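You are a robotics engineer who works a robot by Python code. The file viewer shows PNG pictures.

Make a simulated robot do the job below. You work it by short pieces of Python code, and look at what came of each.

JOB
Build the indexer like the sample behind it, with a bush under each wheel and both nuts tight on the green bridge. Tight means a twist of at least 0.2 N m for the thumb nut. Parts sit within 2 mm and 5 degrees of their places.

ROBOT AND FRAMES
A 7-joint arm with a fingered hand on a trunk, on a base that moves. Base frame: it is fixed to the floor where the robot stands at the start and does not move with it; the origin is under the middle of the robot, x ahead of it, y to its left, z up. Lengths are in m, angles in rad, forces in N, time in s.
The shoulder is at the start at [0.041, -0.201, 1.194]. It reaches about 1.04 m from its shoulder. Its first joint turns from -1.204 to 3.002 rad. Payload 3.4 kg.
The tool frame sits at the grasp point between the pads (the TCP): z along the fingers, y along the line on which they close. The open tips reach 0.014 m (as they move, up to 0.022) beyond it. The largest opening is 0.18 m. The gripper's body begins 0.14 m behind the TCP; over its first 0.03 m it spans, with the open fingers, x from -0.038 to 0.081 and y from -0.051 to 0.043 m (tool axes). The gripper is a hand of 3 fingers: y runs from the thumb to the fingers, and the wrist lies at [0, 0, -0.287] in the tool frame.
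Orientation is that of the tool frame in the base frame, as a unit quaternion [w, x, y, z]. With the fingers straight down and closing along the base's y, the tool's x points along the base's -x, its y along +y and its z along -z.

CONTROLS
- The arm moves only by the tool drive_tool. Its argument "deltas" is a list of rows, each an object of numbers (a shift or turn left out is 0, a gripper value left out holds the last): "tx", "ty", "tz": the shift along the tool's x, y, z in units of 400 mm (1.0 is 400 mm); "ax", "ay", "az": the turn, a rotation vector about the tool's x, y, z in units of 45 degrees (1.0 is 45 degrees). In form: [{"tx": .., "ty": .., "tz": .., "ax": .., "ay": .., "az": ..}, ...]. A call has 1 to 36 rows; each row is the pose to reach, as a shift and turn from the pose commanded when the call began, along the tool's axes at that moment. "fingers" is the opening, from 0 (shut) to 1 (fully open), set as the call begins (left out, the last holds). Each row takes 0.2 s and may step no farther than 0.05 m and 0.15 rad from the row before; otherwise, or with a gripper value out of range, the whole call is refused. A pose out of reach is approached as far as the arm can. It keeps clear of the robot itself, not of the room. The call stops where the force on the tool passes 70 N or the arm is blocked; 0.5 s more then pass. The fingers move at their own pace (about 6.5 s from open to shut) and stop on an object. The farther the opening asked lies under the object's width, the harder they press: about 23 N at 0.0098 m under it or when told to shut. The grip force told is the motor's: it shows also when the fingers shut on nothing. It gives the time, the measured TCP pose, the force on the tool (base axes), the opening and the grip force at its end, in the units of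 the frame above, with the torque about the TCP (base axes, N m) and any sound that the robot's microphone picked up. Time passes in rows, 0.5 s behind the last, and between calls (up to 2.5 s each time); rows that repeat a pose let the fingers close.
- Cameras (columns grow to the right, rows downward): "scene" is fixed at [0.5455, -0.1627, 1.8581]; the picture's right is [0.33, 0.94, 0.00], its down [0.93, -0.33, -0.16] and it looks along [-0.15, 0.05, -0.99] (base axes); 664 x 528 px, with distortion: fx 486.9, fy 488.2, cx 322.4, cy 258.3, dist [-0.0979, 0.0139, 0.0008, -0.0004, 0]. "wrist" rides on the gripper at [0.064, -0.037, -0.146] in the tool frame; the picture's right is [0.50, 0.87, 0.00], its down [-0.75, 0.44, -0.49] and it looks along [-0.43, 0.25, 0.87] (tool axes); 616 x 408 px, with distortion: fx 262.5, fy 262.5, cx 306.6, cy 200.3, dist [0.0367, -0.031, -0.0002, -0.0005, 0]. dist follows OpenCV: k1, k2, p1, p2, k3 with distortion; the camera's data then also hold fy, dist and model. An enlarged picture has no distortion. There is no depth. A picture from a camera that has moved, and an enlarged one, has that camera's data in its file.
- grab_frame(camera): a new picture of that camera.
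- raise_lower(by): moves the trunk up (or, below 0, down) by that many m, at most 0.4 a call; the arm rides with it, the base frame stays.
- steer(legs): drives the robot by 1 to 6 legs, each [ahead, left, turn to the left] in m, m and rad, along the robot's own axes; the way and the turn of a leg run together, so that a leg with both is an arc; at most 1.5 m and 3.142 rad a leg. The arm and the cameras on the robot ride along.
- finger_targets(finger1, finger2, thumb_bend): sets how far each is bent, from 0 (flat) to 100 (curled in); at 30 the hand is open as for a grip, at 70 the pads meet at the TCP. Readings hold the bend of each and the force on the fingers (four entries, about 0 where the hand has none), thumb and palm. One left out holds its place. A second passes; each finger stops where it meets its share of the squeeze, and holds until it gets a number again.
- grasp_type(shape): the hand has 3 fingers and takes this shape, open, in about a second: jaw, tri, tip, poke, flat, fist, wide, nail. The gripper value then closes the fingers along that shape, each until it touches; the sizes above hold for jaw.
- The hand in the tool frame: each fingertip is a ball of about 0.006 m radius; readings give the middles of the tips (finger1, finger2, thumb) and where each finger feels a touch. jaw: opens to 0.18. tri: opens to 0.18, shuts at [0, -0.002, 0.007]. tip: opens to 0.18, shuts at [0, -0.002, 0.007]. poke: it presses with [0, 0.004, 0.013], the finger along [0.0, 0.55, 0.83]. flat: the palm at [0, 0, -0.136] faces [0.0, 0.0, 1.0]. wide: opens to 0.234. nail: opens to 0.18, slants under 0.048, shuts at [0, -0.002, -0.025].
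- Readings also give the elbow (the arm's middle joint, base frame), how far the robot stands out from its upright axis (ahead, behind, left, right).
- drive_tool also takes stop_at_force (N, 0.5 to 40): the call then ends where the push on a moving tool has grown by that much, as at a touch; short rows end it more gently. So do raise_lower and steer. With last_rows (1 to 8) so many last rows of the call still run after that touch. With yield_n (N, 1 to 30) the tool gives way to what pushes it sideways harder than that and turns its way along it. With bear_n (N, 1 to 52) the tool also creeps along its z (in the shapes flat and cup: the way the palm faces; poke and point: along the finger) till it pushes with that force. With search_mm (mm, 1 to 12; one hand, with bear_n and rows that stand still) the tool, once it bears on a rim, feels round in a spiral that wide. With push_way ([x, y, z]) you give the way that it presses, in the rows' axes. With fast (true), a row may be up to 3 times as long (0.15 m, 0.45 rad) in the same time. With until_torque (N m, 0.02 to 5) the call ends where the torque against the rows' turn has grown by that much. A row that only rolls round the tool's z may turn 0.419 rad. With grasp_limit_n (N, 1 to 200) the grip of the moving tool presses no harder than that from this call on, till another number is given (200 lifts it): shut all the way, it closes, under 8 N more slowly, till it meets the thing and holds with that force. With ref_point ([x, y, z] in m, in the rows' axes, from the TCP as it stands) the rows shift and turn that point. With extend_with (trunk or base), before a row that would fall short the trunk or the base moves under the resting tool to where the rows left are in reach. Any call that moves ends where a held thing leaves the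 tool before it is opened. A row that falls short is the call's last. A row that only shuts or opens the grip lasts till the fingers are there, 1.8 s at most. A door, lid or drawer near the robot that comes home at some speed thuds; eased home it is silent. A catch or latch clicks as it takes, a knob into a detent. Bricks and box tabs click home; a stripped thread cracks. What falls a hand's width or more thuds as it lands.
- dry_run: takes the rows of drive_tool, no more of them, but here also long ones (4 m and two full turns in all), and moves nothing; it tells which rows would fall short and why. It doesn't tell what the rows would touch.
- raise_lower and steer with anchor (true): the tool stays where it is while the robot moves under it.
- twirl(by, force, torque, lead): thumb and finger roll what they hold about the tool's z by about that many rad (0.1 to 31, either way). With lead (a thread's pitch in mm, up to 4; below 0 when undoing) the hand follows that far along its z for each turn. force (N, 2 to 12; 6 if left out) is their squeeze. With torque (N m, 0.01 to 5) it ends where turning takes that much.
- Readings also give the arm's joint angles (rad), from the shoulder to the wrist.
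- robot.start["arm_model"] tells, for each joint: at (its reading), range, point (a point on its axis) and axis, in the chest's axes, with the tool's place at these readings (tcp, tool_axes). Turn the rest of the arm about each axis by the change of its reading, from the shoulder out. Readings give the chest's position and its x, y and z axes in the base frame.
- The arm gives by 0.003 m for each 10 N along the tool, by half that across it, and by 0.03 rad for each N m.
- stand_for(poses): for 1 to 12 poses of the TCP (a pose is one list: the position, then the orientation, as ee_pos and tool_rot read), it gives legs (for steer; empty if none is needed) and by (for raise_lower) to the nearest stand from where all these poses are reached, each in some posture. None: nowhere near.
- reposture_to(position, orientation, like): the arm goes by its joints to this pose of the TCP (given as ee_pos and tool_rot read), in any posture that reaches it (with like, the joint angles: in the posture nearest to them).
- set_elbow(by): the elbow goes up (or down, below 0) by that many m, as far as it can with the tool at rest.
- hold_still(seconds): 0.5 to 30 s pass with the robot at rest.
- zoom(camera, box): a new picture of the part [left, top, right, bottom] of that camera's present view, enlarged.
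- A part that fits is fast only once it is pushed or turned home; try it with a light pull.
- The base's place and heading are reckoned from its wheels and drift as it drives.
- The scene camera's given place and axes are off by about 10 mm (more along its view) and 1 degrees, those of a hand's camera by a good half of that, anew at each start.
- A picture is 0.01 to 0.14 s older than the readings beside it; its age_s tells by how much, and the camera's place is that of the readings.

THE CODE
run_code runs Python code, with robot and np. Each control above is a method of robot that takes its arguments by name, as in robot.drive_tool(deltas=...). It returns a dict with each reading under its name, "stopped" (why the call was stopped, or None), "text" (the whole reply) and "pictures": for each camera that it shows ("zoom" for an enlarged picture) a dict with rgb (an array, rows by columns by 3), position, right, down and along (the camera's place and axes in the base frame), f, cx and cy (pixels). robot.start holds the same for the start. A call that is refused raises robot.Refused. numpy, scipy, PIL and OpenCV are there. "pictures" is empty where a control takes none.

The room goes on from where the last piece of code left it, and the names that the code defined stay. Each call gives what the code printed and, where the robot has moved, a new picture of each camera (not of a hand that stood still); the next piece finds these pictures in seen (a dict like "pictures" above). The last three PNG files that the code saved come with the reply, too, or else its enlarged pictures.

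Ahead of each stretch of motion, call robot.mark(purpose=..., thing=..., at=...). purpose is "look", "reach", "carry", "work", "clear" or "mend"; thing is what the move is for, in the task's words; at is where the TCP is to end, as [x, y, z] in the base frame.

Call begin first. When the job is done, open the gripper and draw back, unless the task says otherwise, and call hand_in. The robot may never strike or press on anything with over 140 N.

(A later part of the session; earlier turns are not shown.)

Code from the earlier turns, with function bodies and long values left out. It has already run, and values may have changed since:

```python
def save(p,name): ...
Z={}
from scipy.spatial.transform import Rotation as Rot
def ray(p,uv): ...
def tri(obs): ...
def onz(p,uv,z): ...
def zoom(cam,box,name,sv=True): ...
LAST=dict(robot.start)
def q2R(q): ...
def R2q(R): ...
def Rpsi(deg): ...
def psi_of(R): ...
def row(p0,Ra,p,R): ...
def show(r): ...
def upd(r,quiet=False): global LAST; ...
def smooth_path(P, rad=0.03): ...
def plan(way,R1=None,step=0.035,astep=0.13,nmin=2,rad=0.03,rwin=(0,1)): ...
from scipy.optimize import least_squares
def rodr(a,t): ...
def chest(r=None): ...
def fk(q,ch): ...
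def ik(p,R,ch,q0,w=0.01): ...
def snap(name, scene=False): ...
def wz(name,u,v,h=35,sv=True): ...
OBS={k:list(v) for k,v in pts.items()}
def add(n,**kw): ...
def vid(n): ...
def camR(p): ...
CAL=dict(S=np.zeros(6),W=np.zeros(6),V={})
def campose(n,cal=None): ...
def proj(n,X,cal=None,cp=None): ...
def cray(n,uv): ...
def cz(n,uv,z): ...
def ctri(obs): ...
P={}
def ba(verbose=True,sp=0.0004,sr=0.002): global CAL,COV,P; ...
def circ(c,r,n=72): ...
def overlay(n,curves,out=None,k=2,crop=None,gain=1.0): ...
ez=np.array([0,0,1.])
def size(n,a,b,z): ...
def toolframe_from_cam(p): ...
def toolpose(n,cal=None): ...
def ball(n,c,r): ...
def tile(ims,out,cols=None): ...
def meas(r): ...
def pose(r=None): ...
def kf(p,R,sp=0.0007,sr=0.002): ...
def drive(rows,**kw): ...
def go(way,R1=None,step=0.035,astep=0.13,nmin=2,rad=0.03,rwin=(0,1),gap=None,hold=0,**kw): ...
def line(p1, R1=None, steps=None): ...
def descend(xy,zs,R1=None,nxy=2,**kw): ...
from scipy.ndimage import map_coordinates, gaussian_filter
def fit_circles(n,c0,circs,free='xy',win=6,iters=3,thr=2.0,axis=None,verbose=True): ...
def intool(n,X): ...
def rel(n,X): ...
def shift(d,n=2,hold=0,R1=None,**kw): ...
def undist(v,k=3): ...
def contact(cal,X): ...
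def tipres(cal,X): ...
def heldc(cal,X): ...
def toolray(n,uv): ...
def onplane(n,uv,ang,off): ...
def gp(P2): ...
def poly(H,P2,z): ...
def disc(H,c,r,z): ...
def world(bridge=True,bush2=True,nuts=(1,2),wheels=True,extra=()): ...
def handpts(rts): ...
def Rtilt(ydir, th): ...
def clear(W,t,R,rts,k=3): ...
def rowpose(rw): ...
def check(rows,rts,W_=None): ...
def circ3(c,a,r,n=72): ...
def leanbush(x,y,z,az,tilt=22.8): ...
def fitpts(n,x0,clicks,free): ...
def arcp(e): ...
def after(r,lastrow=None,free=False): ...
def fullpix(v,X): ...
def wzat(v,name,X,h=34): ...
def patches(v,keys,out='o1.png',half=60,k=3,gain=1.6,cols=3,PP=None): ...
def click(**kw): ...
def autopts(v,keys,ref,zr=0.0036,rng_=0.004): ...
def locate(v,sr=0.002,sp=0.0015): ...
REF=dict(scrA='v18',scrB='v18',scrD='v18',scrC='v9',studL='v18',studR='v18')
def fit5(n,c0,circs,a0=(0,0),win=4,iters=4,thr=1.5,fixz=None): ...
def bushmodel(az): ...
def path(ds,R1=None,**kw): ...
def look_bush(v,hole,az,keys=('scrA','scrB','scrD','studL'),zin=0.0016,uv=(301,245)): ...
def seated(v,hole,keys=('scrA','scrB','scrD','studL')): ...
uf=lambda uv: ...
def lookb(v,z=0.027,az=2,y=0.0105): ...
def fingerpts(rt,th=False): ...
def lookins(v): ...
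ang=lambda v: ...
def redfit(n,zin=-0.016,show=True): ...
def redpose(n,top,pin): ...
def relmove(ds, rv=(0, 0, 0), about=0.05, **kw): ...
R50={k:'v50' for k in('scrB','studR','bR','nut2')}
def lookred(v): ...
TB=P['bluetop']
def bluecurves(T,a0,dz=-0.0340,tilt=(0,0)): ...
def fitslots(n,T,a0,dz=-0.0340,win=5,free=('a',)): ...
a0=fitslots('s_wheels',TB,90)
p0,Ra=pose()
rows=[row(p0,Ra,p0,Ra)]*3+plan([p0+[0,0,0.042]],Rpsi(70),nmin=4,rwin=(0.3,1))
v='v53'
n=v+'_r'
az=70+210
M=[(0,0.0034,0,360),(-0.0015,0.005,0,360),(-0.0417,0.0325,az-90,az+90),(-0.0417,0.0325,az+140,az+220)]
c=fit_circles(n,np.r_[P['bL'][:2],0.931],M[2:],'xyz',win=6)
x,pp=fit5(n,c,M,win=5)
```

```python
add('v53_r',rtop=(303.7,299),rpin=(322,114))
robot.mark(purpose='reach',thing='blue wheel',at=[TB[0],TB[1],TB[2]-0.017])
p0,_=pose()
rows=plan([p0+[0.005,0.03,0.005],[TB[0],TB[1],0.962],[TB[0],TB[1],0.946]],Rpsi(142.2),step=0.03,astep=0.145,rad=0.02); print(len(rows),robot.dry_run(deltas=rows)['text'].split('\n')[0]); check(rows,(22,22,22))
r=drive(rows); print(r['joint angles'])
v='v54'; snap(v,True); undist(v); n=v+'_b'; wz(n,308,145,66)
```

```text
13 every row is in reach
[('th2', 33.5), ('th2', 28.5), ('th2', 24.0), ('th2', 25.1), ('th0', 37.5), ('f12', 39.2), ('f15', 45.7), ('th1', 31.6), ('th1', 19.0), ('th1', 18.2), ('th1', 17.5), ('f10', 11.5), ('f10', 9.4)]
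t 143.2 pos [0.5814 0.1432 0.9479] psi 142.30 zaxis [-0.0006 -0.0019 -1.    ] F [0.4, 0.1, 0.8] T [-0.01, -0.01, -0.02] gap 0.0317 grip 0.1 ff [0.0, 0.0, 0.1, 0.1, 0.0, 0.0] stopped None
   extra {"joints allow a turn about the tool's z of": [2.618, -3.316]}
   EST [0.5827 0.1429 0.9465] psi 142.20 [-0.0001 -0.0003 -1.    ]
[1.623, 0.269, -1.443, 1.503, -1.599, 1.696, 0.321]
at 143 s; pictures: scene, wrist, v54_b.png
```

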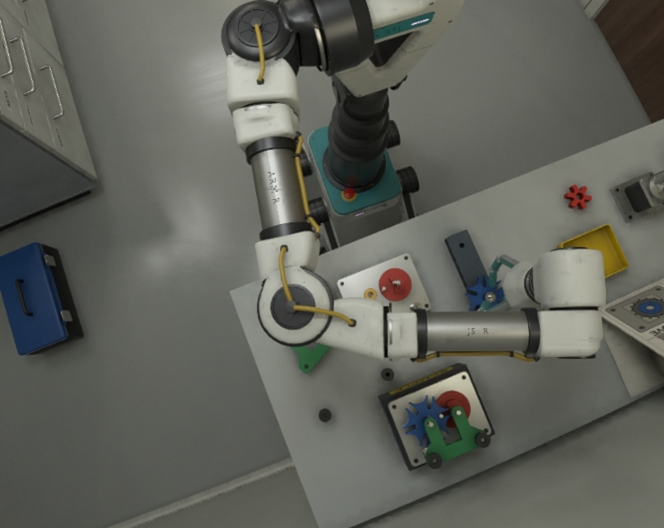

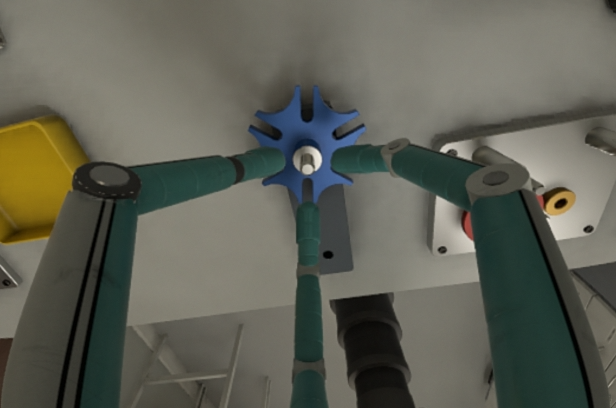

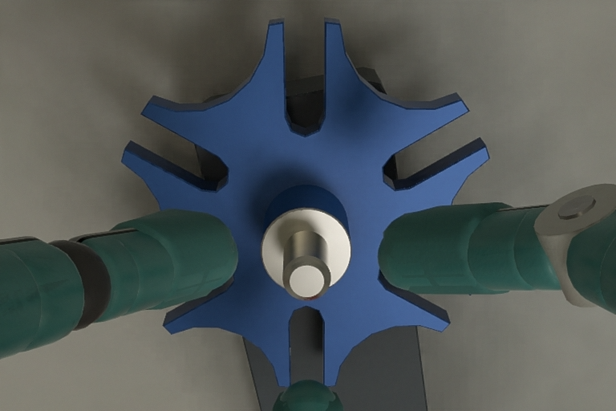

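```python
n='v54_b'; add(n,bluetop=(306.7,281))
autopts('v54',['scrB','scrA','scrD'],REF); autopts('v54',['bR'],R50,zr=0.006)
add('v52_blue',bluetop=tuple(proj('v52_blue',fit_circles('v52_blue',P['bluetop'],[(0,0.0034,0,360)],'xy',win=5))[0]))
zoom('scene',[340,240,450,328],'S54_a',sv=True)
ba(verbose=False,sp=0.001); TB=P['bluetop']; print(TB,CAL['V']['v54'],'rel',rel(n,TB))
for dz,r_ in((-0.0165,0.010),(-0.017,0.0105)):
    c=fit_circles(n,TB+dz*ez,[(0,r_,-130,110)],'xyz',win=5); print(r_,(c-TB)*1000)
# tip corners of the slots, to get the wheel's top height and slot width
cor=[(284,23.5),(326,23.5),(141.5,113.5),(124.5,149),(468.5,110),(486.5,146.5),(163.5,323),(450,320.5),(289.5,387),(324.5,387)]
for dz in(-0.033,-0.034,-0.035):
    X=np.array([cz(n,u,TB[2]+dz)-TB for u in cor])*1000; print(dz,np.hypot(X[:,0],X[:,1]).round(2),np.degrees(np.arctan2(X[:,1],X[:,0])).round(1))
overlay(n,[bluecurves(TB,112.4),circ(TB-0.0165*ez,.010),circ(TB-0.034*ez,.0105)],'o1.png',gain=1.5);
```

```text
scrB score 0.68 [1.44 0.56]
scrA score 0.94 [1.6 0.8]
scrD score 0.48 [2.16 1.84]
bR score 0.37 [4.   2.56]
v52_blue fit [0.5835 0.1423 0.9284] n 80 / 90 med 0.02
cost 79.68644556513962 n 330
S [-0.0079 -0.0113  0.0038 -0.0146  0.0048  0.0055] [0.0025 0.0026 0.0019 0.0025 0.0024 0.0017]
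W [-0.0073 -0.0004  0.0037 -0.0007  0.0008  0.0115] [0.0008 0.0011 0.0017 0.0003 0.0003 0.0007]
[0.5837 0.1427 0.9285] [-0.0004  0.0004 -0.0008 -0.0007 -0.0003  0.0003] rel [ 0.0014 -0.0002 -0.0176]
v54_b fit [0.5825 0.1429 0.9089] n 60 / 60 med 0.21
0.01 [ -1.2257   0.2696 -19.5251]
v54_b fit [0.5792 0.1433 0.9003] n 60 / 60 med 0.22
0.0105 [ -4.542    0.6771 -28.1356]
-0.033 [44.69 44.64 44.76 44.89 44.87 45.   44.16 44.37 44.76 44.88] [  -2.2  -13.5   46.4   58.   -61.6  -73.6  117.4 -132.5  166.5  178.4]
-0.034 [44.57 44.53 44.79 44.98 44.9  45.1  44.59 44.81 45.36 45.47] [  -2.1  -13.6   46.7   58.4  -61.9  -74.   117.8 -132.9  166.6  178.3]
-0.035 [44.46 44.42 44.82 45.08 44.94 45.21 45.03 45.26 45.95 46.06] [  -2.1  -13.6   47.1   58.8  -62.3  -74.4  118.2 -133.3  166.6  178.3]
at 143 s; pictures: S54_a.png, o1.png
```

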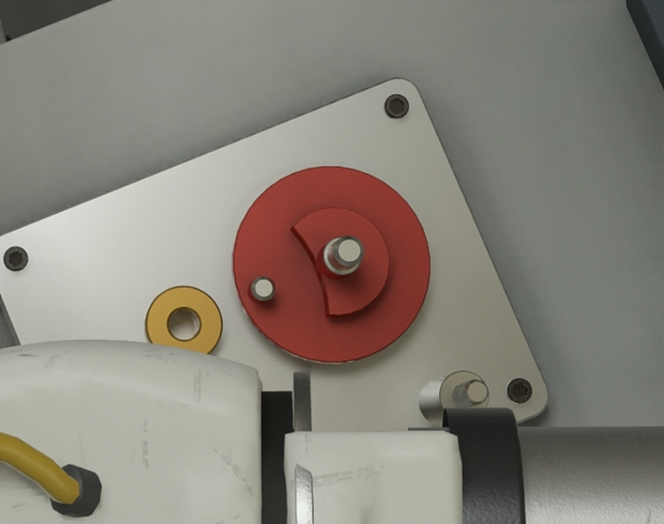

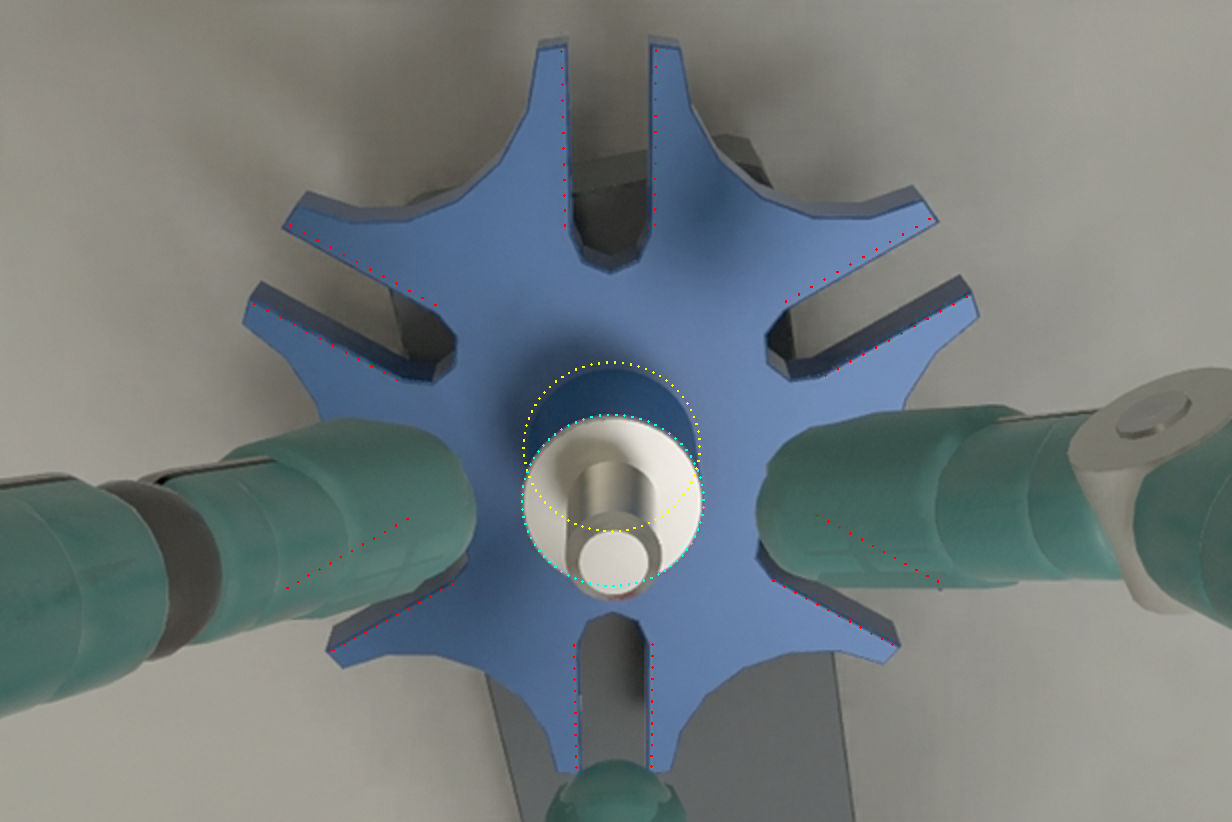

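```python
add('S54_a',rtop=(348.5,249),rpin=(262,289.5),bR=(184,324),scrA=(15.5,258.5),scrB=(397,105.5),scrD=(519,390))
for k_ in('rtop','rpin'): P[k_],e=ctri(OBS[k_]); print(k_,P[k_],e)
print('pin dir',ang(P['rpin']-P['rtop']))
p0,_=pose()
r=go([p0+[0.0010,-0.0004,-0.006],p0+[0.0010,-0.0004,-0.0332]],Rpsi(142.2),nmin=7,gap=0.028,rad=0.003)
def bluemodel():
    off=[];tan=[]
    for k in range(6):
        a=np.radians(60*k); e=np.array([np.cos(a),np.sin(a),0]); m=np.array([-e[1],e[0],0])
        for s in(-1,1):
            for rr in np.linspace(0.028,0.043,10): off.append(rr*e+s*0.00457*m-0.0334*ez); tan.append(e*s)
    return np.array(off),np.array(tan)
def bluefit(n,a0,zin=0.0165,fix=True,win=5):
    t,R=toolpose(n); img=np.stack([gaussian_filter(np.asarray(Z[n]['rgb'])[...,k].astype(float),0.8) for k in range(3)],-1); img=255*(img/255)**0.6; cp=campose(n)
    c=fit_circles(n,t+R@[0.0005,-0.0004,-zin],[(0,0.0034,0,360),(-0.0168,0.0099,0,360)],'xy',win=9,iters=5,verbose=False)
    off,tan=bluemodel(); ns=len(off)
    for dz,r_ in((0,0.0034),(-0.0015,0.005),(-0.0168,0.0099)):
        a=np.linspace(0,2*np.pi,50,endpoint=False); off=np.vstack([off,np.c_[r_*np.cos(a),r_*np.sin(a),dz+0*a]]); tan=np.vstack([tan,np.c_[-np.sin(a),np.cos(a),0*a]])
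    X=lambda x,o: x[:3]+(Rot.from_rotvec([-x[4],x[3],0])*Rot.from_rotvec([0,0,x[5]])).apply(o)
    x=np.r_[c,0,0,np.radians(a0)]
    # keep only slot edges that are silhouettes
    nrm=X(x,off+1e-3*np.cross(tan,ez))-X(x,off); use=np.ones(len(off),bool); use[:ns]=((cp[0]-X(x,off))*nrm).sum(1)[:ns]<1e-5
    for it in range(5):
        uv=proj(n,X(x,off),cp=cp); tv=proj(n,X(x,off+1e-4*tan),cp=cp)-uv; tv/=np.linalg.norm(tv,axis=1)[:,None]; nv=np.c_[tv[:,1],-tv[:,0]]
        w=max(2.0,win/(it+1)); s=np.arange(-w,w+.01,0.25); S=uv[:,None,:]+s[None,:,None]*nv[:,None,:]
        prof=np.stack([map_coordinates(img[...,k],[S[...,1],S[...,0]],order=1,mode='nearest') for k in range(3)],-1)
        g=np.linalg.norm(gaussian_filter(np.gradient(prof,0.25,axis=1),(0,2,0)),axis=2); j=g.argmax(1); ok=use&(g.max(1)>3)&(j>0)&(j<len(s)-1); E=uv+s[j][:,None]*nv
        f=lambda d: np.r_[((proj(n,X(x+d,off[ok]),cp=cp)-E[ok])*nv[ok]).sum(1),[(x[2]+d[2]-t[2]-zin)*1e3]*(30 if fix else 0)]
        so=least_squares(f,np.zeros(6),x_scale=[1e-3]*3+[.03]*3,loss='cauchy',f_scale=0.7); x=x+so.x
    print(n,'fit',x[:5],'slot %.2f'%np.degrees(x[5]),'n',ok.sum(),'med',np.median(abs(so.fun)).round(2),'top in tool',intool(n,x[:3])*1000)
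    return x,X(x,off[ok])
snap('v55'); n='v55_b'; wz(n,308,160,76,False); x,pp=bluefit(n,112.3,fix=False); overlay(n,[pp],'o1.png',gain=1.4);
```

```text
rtop [ 0.4967 -0.0196  0.9299] [0.25, 0.25]
rpin [ 0.4984 -0.0474  0.9094] [0.02, 0.02]
pin dir -86.53586561621651
7 rows
t 144.9 pos [0.5841 0.1419 0.9128] psi 142.30 zaxis [-0.0006 -0.0019 -1.    ] F [-0.3, 0.1, -0.5] T [0.02, 0.01, 0.0] gap 0.0279 grip 0.1 ff [0.0, 0.0, 0.0, 0.1, 0.1, 0.0] stopped None
   extra {"joints allow a turn about the tool's z of": [2.618, -3.316]}
   EST [0.5838 0.1423 0.913 ] psi 142.20 [-0.0001 -0.0002 -1.    ]
v55_b fit [ 0.5839  0.1422  0.9292  0.0124 -0.0056] slot 112.08 n 186 med 0.26 top in tool [ -0.0182   0.0916 -16.5522]
at 145 s; pictures: scene, wrist, o1.png
```

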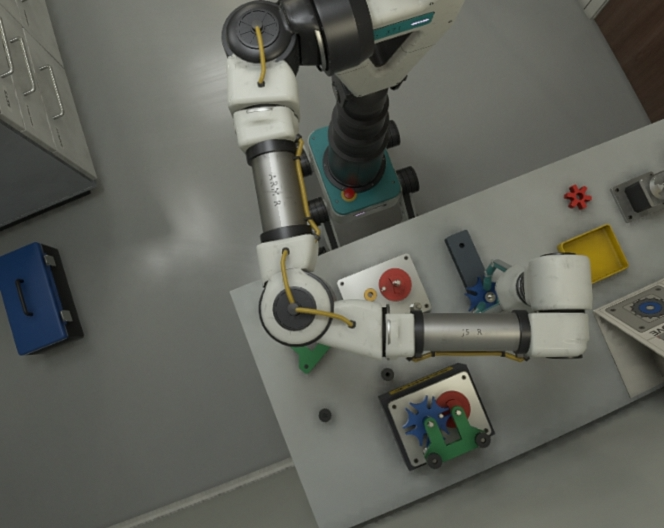

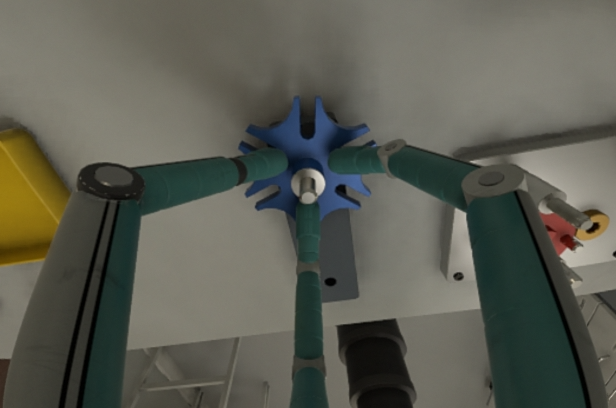

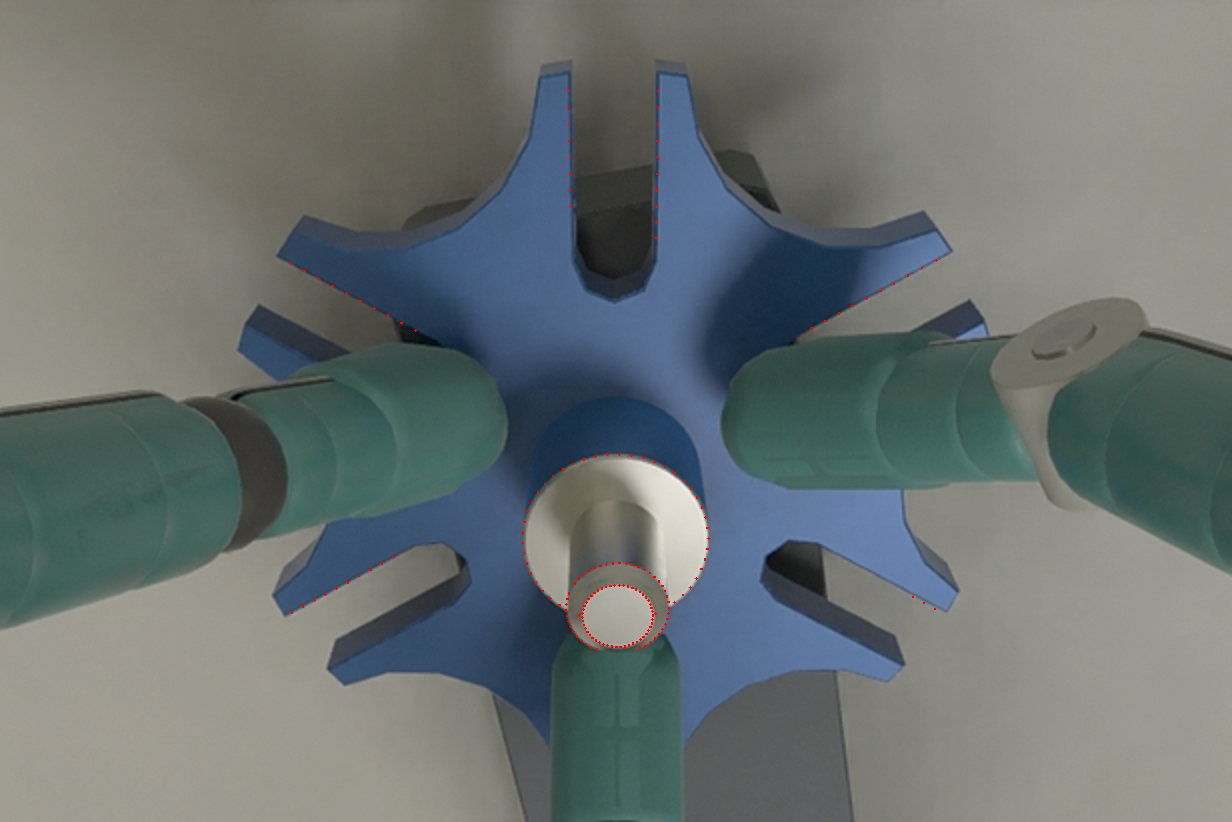

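```python
r=path([(-0.3,-0.3,0)]*6,gap=0,grasp_limit_n=7.9)
print(r['fingertips'],r.get('touch'))
snap('v56'); n='v56_b'; wz(n,308,160,76,False); xref,pp=bluefit(n,112.3,fix=False)
hR=P['bR']; robot.mark(purpose='carry',thing='blue wheel',at=[hR[0],hR[1],0.915])
r=path([(0,0,2),(0,0,6),(0,0,10),(0,0,12)])
snap('v57'); n='v57_b'; wz(n,308,160,76,False); x,pp=bluefit(n,112.3,fix=False); overlay(n,[pp],'o1.png',k=1,gain=1.4);
```

```text
t 147.4 pos [0.5841 0.1416 0.9124] psi 142.30 zaxis [-0.0006 -0.0019 -1.    ] F [-0.4, 0.2, 0.0] T [0.02, 0.02, 0.0] gap 0.0159 grip 8.1 ff [6.5, 7.7, 0.1, 0.0, 6.7, 0.1] stopped None
   extra {'mean force': [-0.36, 0.52, 0.04], 'touch': [[0.0073, 0.0065, 0.0078], [-0.0085, 0.006, 0.0079], [-0.0003, -0.0096, 0.0062]], "joints allow a turn about the tool's z of": [2.618, -3.316]}
   EST [0.5837 0.1419 0.9128] psi 142.20 [-0.0002 -0.0004 -1.    ]
[[0.0124, 0.0068, 0.0072], [-0.0127, 0.0064, 0.007], [-0.0002, -0.0129, 0.007]] [[0.0073, 0.0065, 0.0078], [-0.0085, 0.006, 0.0079], [-0.0003, -0.0096, 0.0062]]
v56_b fit [ 0.5841  0.1414  0.9295  0.0122 -0.0092] slot 110.79 n 177 med 0.26 top in tool [  0.3933   0.4247 -17.168 ]
t 148.5 pos [0.5851 0.1433 0.9256] psi 142.30 zaxis [-0.0006 -0.0019 -1.    ] F [0.1, 0.4, -2.3] T [0.01, 0.01, 0.01] gap 0.0155 grip 8.3 ff [6.8, 7.7, 0.0, 0.0, 7.1, 0.1] stopped None
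   extra {'touch': [[0.0084, 0.0056, 0.0064], [-0.0091, 0.0066, 0.0076], [0.0006, -0.0093, 0.0069]], "joints allow a turn about the tool's z of": [2.618, -3.316]}
   EST [0.584  0.1423 0.925 ] psi 142.20 [-0.0004 -0.0006 -1.    ]
v57_b fit [ 0.5835  0.1418  0.9422  0.0024 -0.007 ] slot 110.83 n 181 med 0.27 top in tool [  0.1965   0.7211 -16.8041]
at 149 s; pictures: scene, wrist, o1.png
```

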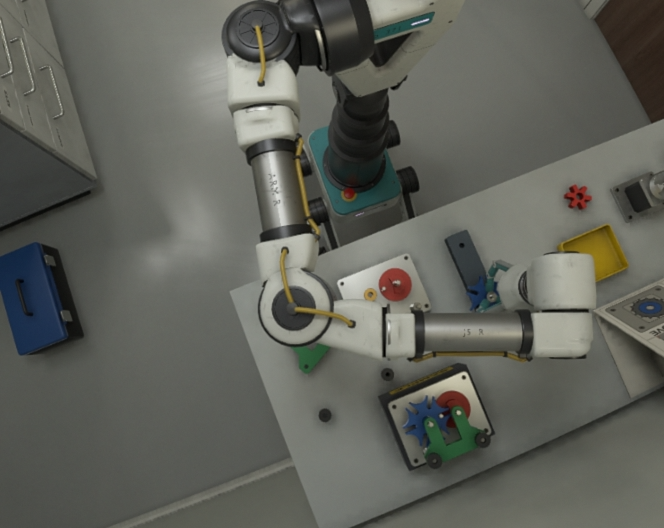

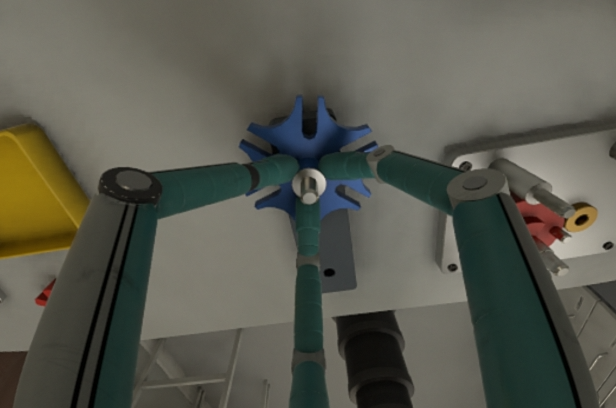

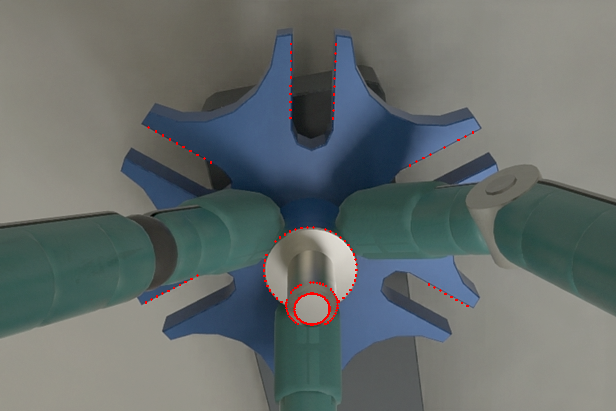

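```python
W=world(bush2=False,wheels=False,extra=[(P['bL'],0.033,0.89),(P['bL'],0.017,0.898),(P['bL'],0.0062,0.931),(P['holeR'],0.013,0.882)])
p0,_=pose(); RI=Rpsi(123.6); gi=np.array([hR[0],hR[1],0.967])-RI@np.array([0.0003,0.0005,0])
rows=plan([[p0[0],p0[1],1.004],[gi[0],gi[1],1.004],gi],RI,step=0.026,rad=0.03,rwin=(0.15,0.9)); print(len(rows),robot.dry_run(deltas=rows)['text'].split('\n')[0])
def wheelclear(rw):
    t,R=rowpose(rw); pts=np.vstack([circ(t-0.0245*ez,r_) for r_ in(0.045,0.035,0.025,0.015)]+[circ(t-0.051*ez,0.005)]); return round(W[1].query(pts)[0].min()*1000,1)
print([wheelclear(rw) for rw in rows])
r=drive(rows); print(r['joint angles'])
v='v58'; snap(v,True); undist(v)
patches(v,['scrA','scrB','scrC','scrD','studR','studL'],'o2.png',half=90,k=2)
```

```text
18 every row is in reach
[np.float64(3.6), np.float64(3.6), np.float64(15.6), np.float64(32.4), np.float64(53.9), np.float64(71.4), np.float64(66.9), np.float64(49.8), np.float64(41.6), np.float64(26.5), np.float64(20.5), np.float64(25.3), np.float64(26.7), np.float64(36.8), np.float64(27.9), np.float64(17.2), np.float64(12.0), np.float64(10.8)]
t 152.7 pos [ 0.4992 -0.0731  0.9677] psi 123.64 zaxis [ 0.0008 -0.0027 -1.    ] F [0.3, -1.3, -1.0] T [-0.01, 0.01, 0.0] gap 0.0161 grip 8.0 ff [7.6, 7.9, 0.0, 0.0, 6.3, 0.1] stopped None
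   extra {'touch': [[0.0077, 0.0067, 0.0072], [-0.0088, 0.0057, 0.0069], [-0.0002, -0.0086, 0.0074]], "joints allow a turn about the tool's z of": [2.443, -3.491]}
   EST [ 0.4994 -0.0726  0.9672] psi 123.60 [ 0.0001 -0.0004 -1.    ]
[1.607, 0.873, -1.367, 2.025, -1.515, 1.747, 0.567]
at 153 s; pictures: scene, wrist, o2.png
```

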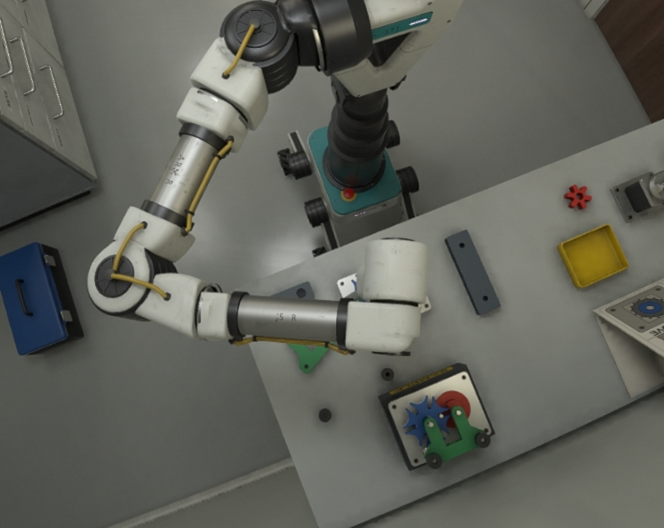

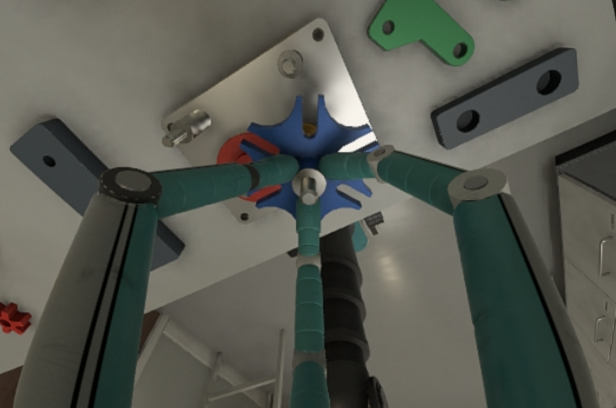

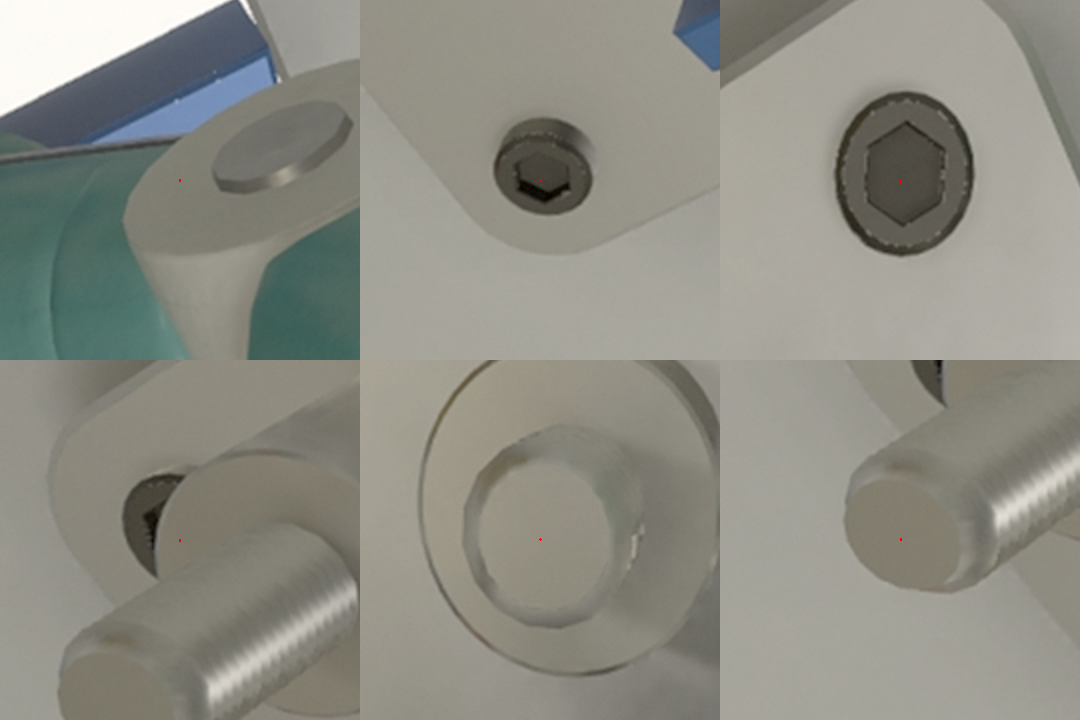

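```python
click(scrB=(543.5,177.5),scrC=(905,173),studR=(544,537),studL=(902,532))
ba(verbose=False,sp=0.001); print({k:P[k] for k in['bR','bL','studR','studL']},CAL['V']['v58'])
def toolaxis(n,x): return toolpose(n)[1].T@np.array([x[3],x[4],1.])
x55,_=bluefit('v55_b',112.3,zin=0.01655); x56,_=bluefit('v56_b',110.8,zin=0.0168)
BIAS=np.mean([toolaxis(n,x_)-toolpose(n)[1].T@ez for n,x_ in(('v55_b',x55),('v56_b',x56))],0); print('bias',BIAS)
R58={k:'v58' for k in('scrB','scrC','studR','studL')}
def lookblue(v,new=True):
    if new: snap(v); undist(v); autopts(v,list(R58),R58,zr=0.0028); locate(v)
    n=v+'_b'; wz(n,308,160,76,False); x,pp=bluefit(n,92.2,zin=0.0168)
    for nm,tl in(('raw',x[3:5]),('unbiased',x[3:5]-(toolpose(n)[1]@BIAS)[:2])):
        mid=x[:3]-0.025*np.r_[x[3:5],1]; B=mid-0.040*np.r_[tl,1]; Wc=mid-0.016*np.r_[tl,1]
        print(nm,'tilt',tl,'bottom-bush',(B-P['bR'])*1000,'wheel',(Wc-P['bR'])*1000,'top z',x[2])
    overlay(n,[pp,circ(P['bR'],.00595),circ(P['bR'],.0124)],'o1.png',gain=1.4); return x
x=lookblue('v58',False)
print('pin',cz('S54_a',(262,289.5),0.9017),cz('v53_r',(322,114),0.9017),'mid',(P['bR']+P['bL'])/2)
```

```text
cost 85.7200009859928 n 348
S [-0.0082 -0.012   0.0041 -0.0139  0.0046  0.0057] [0.0022 0.0024 0.0019 0.0023 0.0021 0.0017]
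W [-0.0073 -0.0007  0.0036 -0.0007  0.0008  0.0115] [0.0008 0.0011 0.0017 0.0003 0.0003 0.0007]
{'bR': array([ 0.4994, -0.0726,  0.8827]), 'bL': array([ 0.4973, -0.0201,  0.8819]), 'studR': array([ 0.5562, -0.089 ,  0.9383]), 'studL': array([0.5526, 0.0011, 0.9381])} [ 0.0016  0.0003  0.0008 -0.0002  0.0002 -0.0001]
v55_b fit [ 0.5839  0.1422  0.9292  0.0123 -0.0058] slot 112.09 n 186 med 0.25 top in tool [ -0.0251   0.1145 -16.5477]
v56_b fit [ 0.5839  0.1414  0.9292  0.0109 -0.0092] slot 110.78 n 176 med 0.25 top in tool [  0.2289   0.5393 -16.8419]
bias [ 0.0138 -0.0012 -0.    ]
v58_b fit [ 0.4982 -0.0728  0.9839 -0.0141  0.0211] slot 92.90 n 176 med 0.25 top in tool [ -0.2638   0.6204 -16.8522]
raw tilt [-0.0141  0.0211] bottom-bush [-0.2346 -1.5308 36.2312] wheel [-0.5722 -1.0238 60.2312] top z 0.9839133484184609
unbiased tilt [-0.0227  0.0319] bottom-bush [ 0.11   -1.9636 36.2312] wheel [-0.4344 -1.1969 60.2312] top z 0.9839133484184609
pin [ 0.4981 -0.0464  0.9017] [ 0.4979 -0.0458  0.9017] mid [ 0.4983 -0.0463  0.8823]
at 153 s; pictures: o1.png
```

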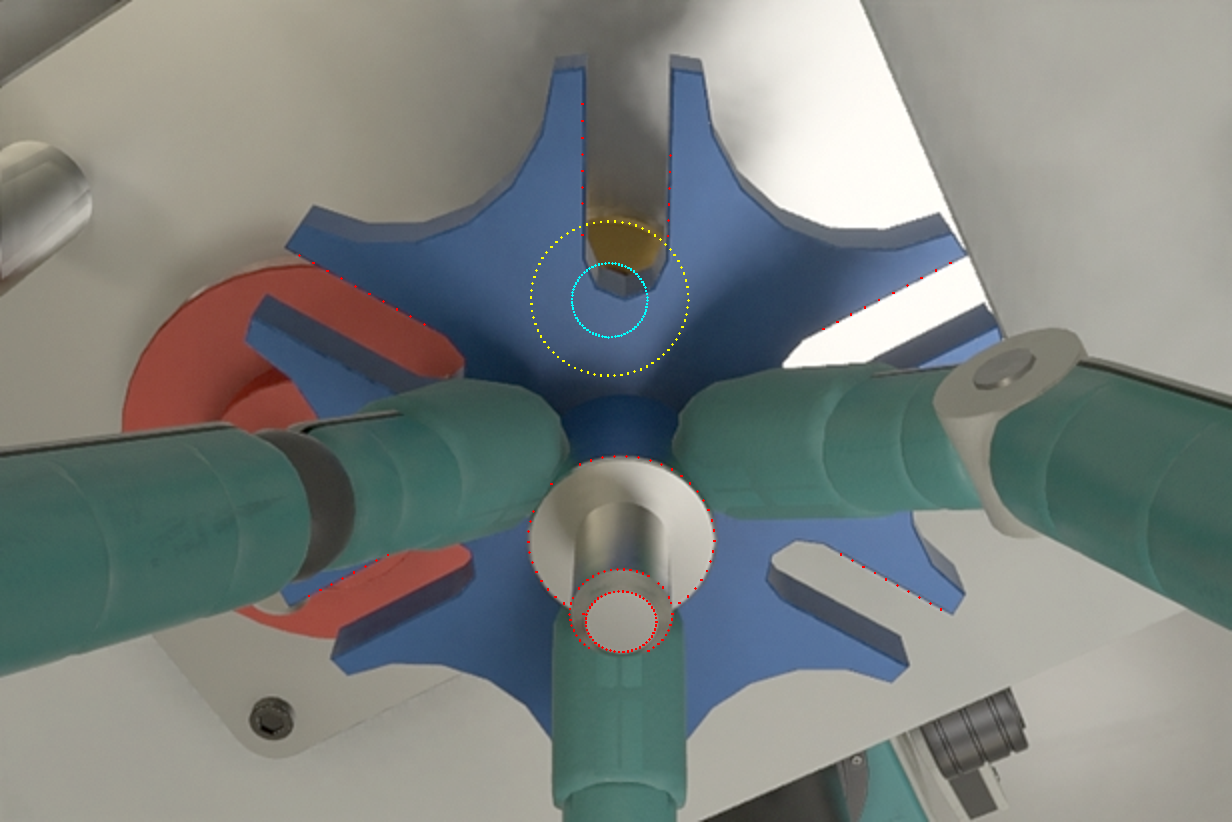

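```python
r=relmove([(0,0.8,-2),(0,1.6,-6),(0,1.6,-11),(0,1.6,-16),(0,1.6,-21),(0,1.6,-26),(0,1.6,-30),(0,1.6,-32)],rv=(0.028,0.020,-0.010),stop_at_force=3)
x=lookblue('v59')
```

```text
t 154.8 pos [ 0.4995 -0.0717  0.9353] psi 122.87 zaxis [-0.0187  0.0284 -0.9994] F [-0.4, -0.1, -0.3] T [0.02, 0.03, 0.0] gap 0.0162 grip 8.2 ff [7.7, 8.3, 0.1, 0.0, 6.1, 0.0] stopped None
   extra {'touch': [[0.0079, 0.006, 0.0073], [-0.009, 0.0057, 0.0078], [0.0006, -0.0092, 0.0071]], "joints allow a turn about the tool's z of": [2.443, -3.491]}
   EST [ 0.5    -0.0723  0.9351] psi 123.01 [-0.0197  0.0278 -0.9994]
scrB score 0.97 [-0.56 -0.16]
scrC score 0.96 [-0.48 -0.08]
studR score 0.83 [-0.32 -0.4 ]
studL score 0.56 [-0.08 -0.8 ]
v59 corr [-0.0027 -0.0019 -0.0004  0.0004  0.0003  0.0003] res [-0.  -0.2  0.3 -0.3 -0.2  0.3]
v59_b fit [ 0.4996 -0.0727  0.952   0.004  -0.0056] slot 91.31 n 180 med 0.25 top in tool [ -0.4307   0.8113 -16.8347]
raw tilt [ 0.004  -0.0056] bottom-bush [-0.1008  0.287   4.2908] wheel [-0.0048  0.1538 28.2908] top z 0.9519728616490996
unbiased tilt [-0.0044  0.0054] bottom-bush [ 0.2368 -0.1509  4.2908] wheel [ 0.1302 -0.0213 28.2908] top z 0.9519728616490996
at 155 s; pictures: scene, wrist, o1.png
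```

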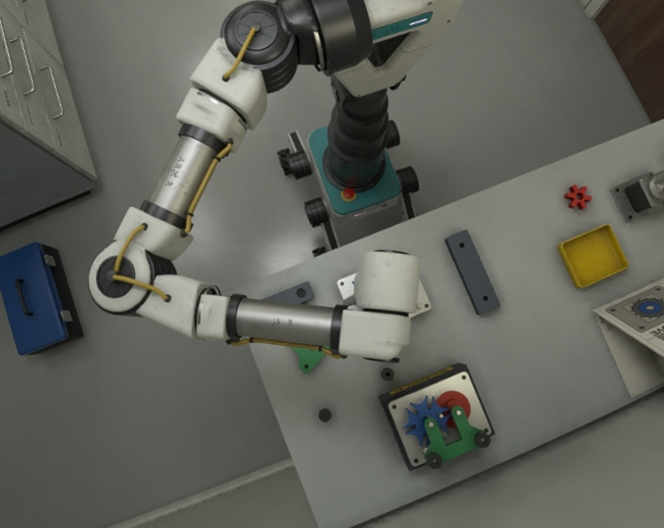

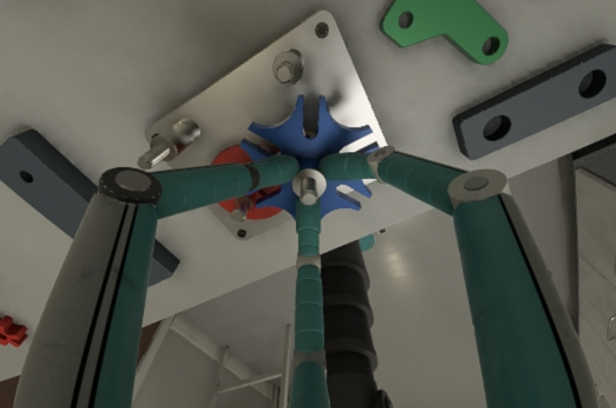

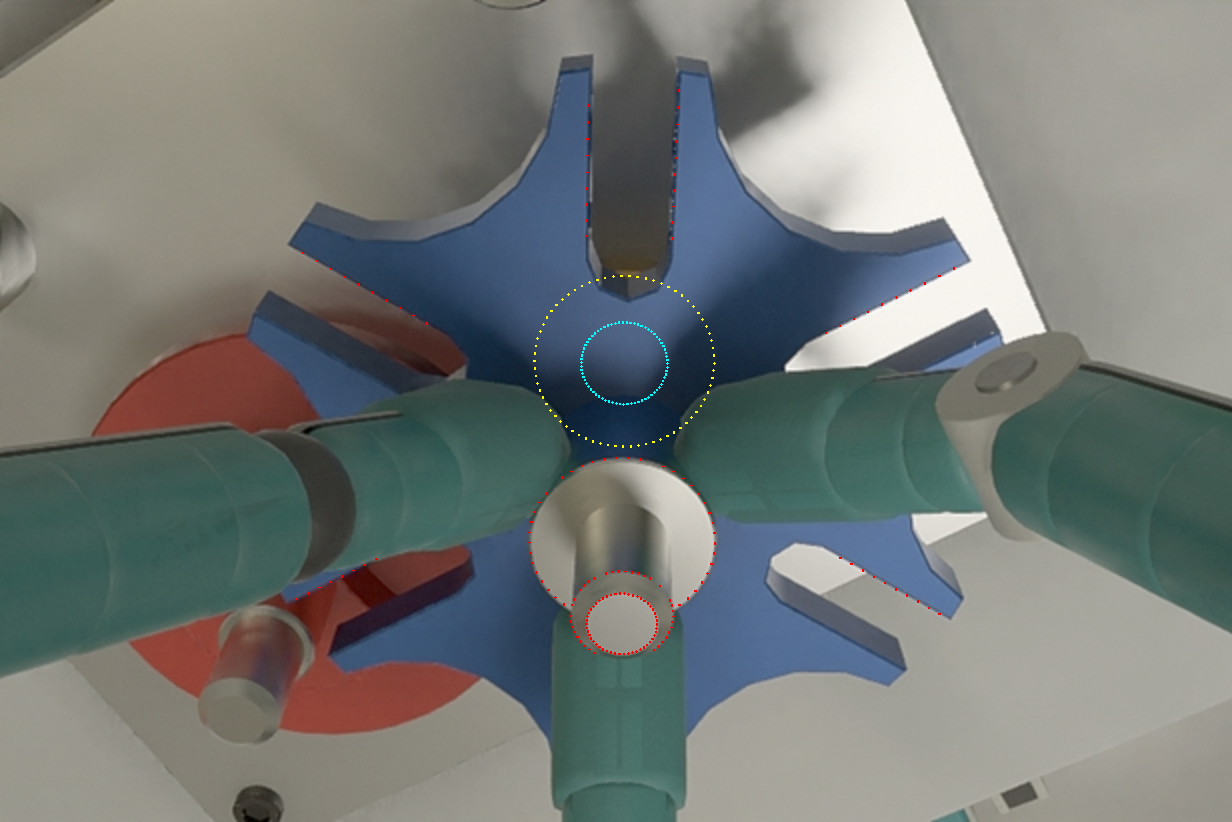

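```python
print(pose())
print({k:LAST[k] for k in LAST if k not in ('pictures','text')})
```

```text
(array([ 0.5   , -0.0723,  0.9351]), array([[ 0.5444, -0.8386, -0.0197],
       [-0.8381, -0.5448,  0.0278],
       [-0.034 ,  0.0014, -0.9994]]))
{'stopped': None, 'clock': 154.8, 'ee_pos': [0.4995, -0.0717, 0.9353], 'tool_rot': [-0.008, 0.878, -0.478, -0.015], 'wrist_force': [-0.4, -0.1, -0.3], 'torque': [0.02, 0.03, 0.0], 'finger_gap': 0.0162, 'gripper_force': 8.2, 'shape': 'tip', 'bend': [67.0, 66.0, 67.0], 'finger forces': [7.7, 8.3, 0.1, 0.0, 6.1, 0.0], 'fingertips': [[0.0118, 0.0076, 0.007], [-0.0117, 0.0086, 0.0071], [-0.0002, -0.0129, 0.007]], 'touch': [[0.0079, 0.006, 0.0073], [-0.009, 0.0057, 0.0078], [0.0006, -0.0092, 0.0071]], 'joint angles': [1.543, 0.895, -1.382, 2.018, -1.55, 1.686, 0.548], 'elbow': [0.3754, -0.4063, 1.1791], "joints allow a turn about the tool's z of": [2.443, -3.491], 'trunk travel left (down, up)': [-0.304, 0.238], 'robot x, y, heading': [0.076, 0.0737, 0.0], 'stands out': [0.54, 0.284, 0.264, 0.561], 'chest position': [0.0981, 0.0684, 1.1977], 'chest axes': [[0.9975, 0.0015, -0.0713], [-0.0011, 1.0, 0.0045], [0.0713, -0.0044, 0.9974]]}
at 155 s; pictures: none, as the robot has not moved
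```

```python
robot.mark(purpose='carry',thing='blue slotted wheel into the right bush',at=[0.500,-0.0723,0.914])
r=relmove([(0,0,-2.5),(0,0,-5),(0,0,-7.5),(0,0,-10),(0,0,-12.5),(0,0,-15),(0,0,-17.5),(0,0,-19.5),(0,0,-21),(0,0,-22)],rv=(0,0,0.02),stop_at_force=3)
print(r['text'])
```

```text
t 157.6 pos [ 0.5002 -0.0712  0.9142] psi 124.05 zaxis [-0.0199  0.0264 -0.9995] F [-0.2, 0.0, -1.2] T [0.0, 0.0, 0.0] gap 0.0158 grip 8.2 ff [7.5, 8.2, 0.0, 0.0, 6.0, 0.0] stopped stopped in row 10: the force on the tool changed by as much as was asked; the commanded pose now lies on the row's line, as far along as the tool got
   extra {'touch': [[0.0083, 0.0063, 0.0071], [-0.0086, 0.0061, 0.0066], [-0.0006, -0.0089, 0.0071]], "joints allow a turn about the tool's z of": [2.443, -3.491], 'stopped in row 10': "the force on the tool changed by as much as was asked; the commanded pose now lies on the row's line, as far along as the tool got"}
   EST [ 0.5003 -0.0715  0.9142] psi 124.13 [-0.0203  0.0274 -0.9994]
clock: 157.6
ee_pos: [0.5002, -0.0712, 0.9142]
tool_rot: [-0.007, 0.883, -0.469, -0.015]
wrist_force: [-0.2, 0.0, -1.2]
torque: [0.0, 0.0, 0.0]
finger_gap: 0.0158
gripper_force: 8.2
shape: tip
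bend: [67.0, 66.0, 67.0]
finger forces: [7.5, 8.2, 0.0, 0.0, 6.0, 0.0]
fingertips: [[0.0124, 0.007, 0.0056], [-0.0117, 0.0086, 0.0071], [-0.0002, -0.0129, 0.007]]
touch: [[0.0083, 0.0063, 0.0071], [-0.0086, 0.0061, 0.0066], [-0.0006, -0.0089, 0.0071]]
joint angles: [1.51, 0.895, -1.396, 2.016, -1.585, 1.658, 0.522]
elbow: [0.3783, -0.4065, 1.167]
joints allow a turn about the tool's z of: [2.443, -3.491]
trunk travel left (down, up): [-0.305, 0.238]
robot x, y, heading: [0.076, 0.0737, 0.0]
stands out: [0.541, 0.284, 0.264, 0.56]
chest position: [0.0979, 0.0685, 1.1977]
chest axes: [[0.9975, 0.0014, -0.0713], [-0.0011, 1.0, 0.0044], [0.0713, -0.0043, 0.9974]]
stopped in row 10: the force on the tool changed by as much as was asked; the commanded pose now lies on the row's line, as far along as the tool got
at 158 s; pictures: scene, wrist
```

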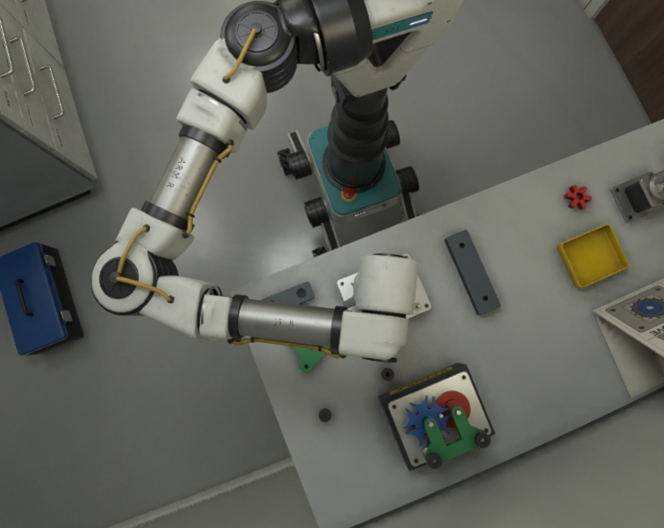

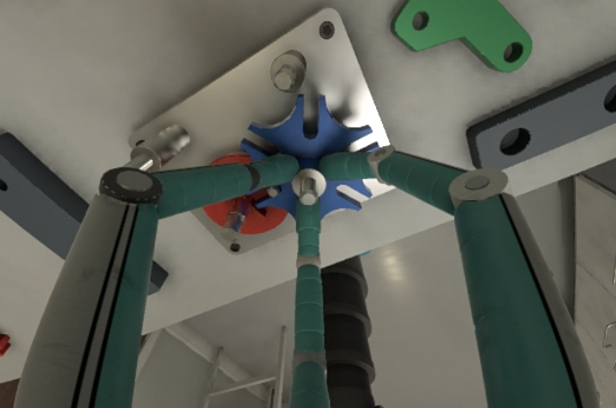

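```python
x=lookblue('v60')
wz('v60_pin',270,190,45,True)
```

```text
scrB score 0.95 [-0.32  0.48]
scrC score 0.97 [-0.16  0.32]
studR score 0.83 [-0.08  0.08]
studL score 0.28 [2.24 4.  ]
v60 corr [-0.0026 -0.001   0.0001  0.0001 -0.0002  0.0001] res [ 0.1 -0.2  0.3 -0.2 -0.2  0.2]
v60_b fit [ 0.5002 -0.0723  0.9311  0.0085  0.0005] slot 92.48 n 182 med 0.25 top in tool [ -0.4885   0.608  -16.8257]
raw tilt [0.0085 0.0005] bottom-bush [  0.2357   0.3281 -16.5494] wheel [0.4408 0.3403 7.4506] top z 0.931132723363907
unbiased tilt [-0.0001  0.0113] bottom-bush [  0.582   -0.103  -16.5494] wheel [0.5793 0.1679 7.4506] top z 0.931132723363907
at 158 s; pictures: o1.png, v60_pin.png
```

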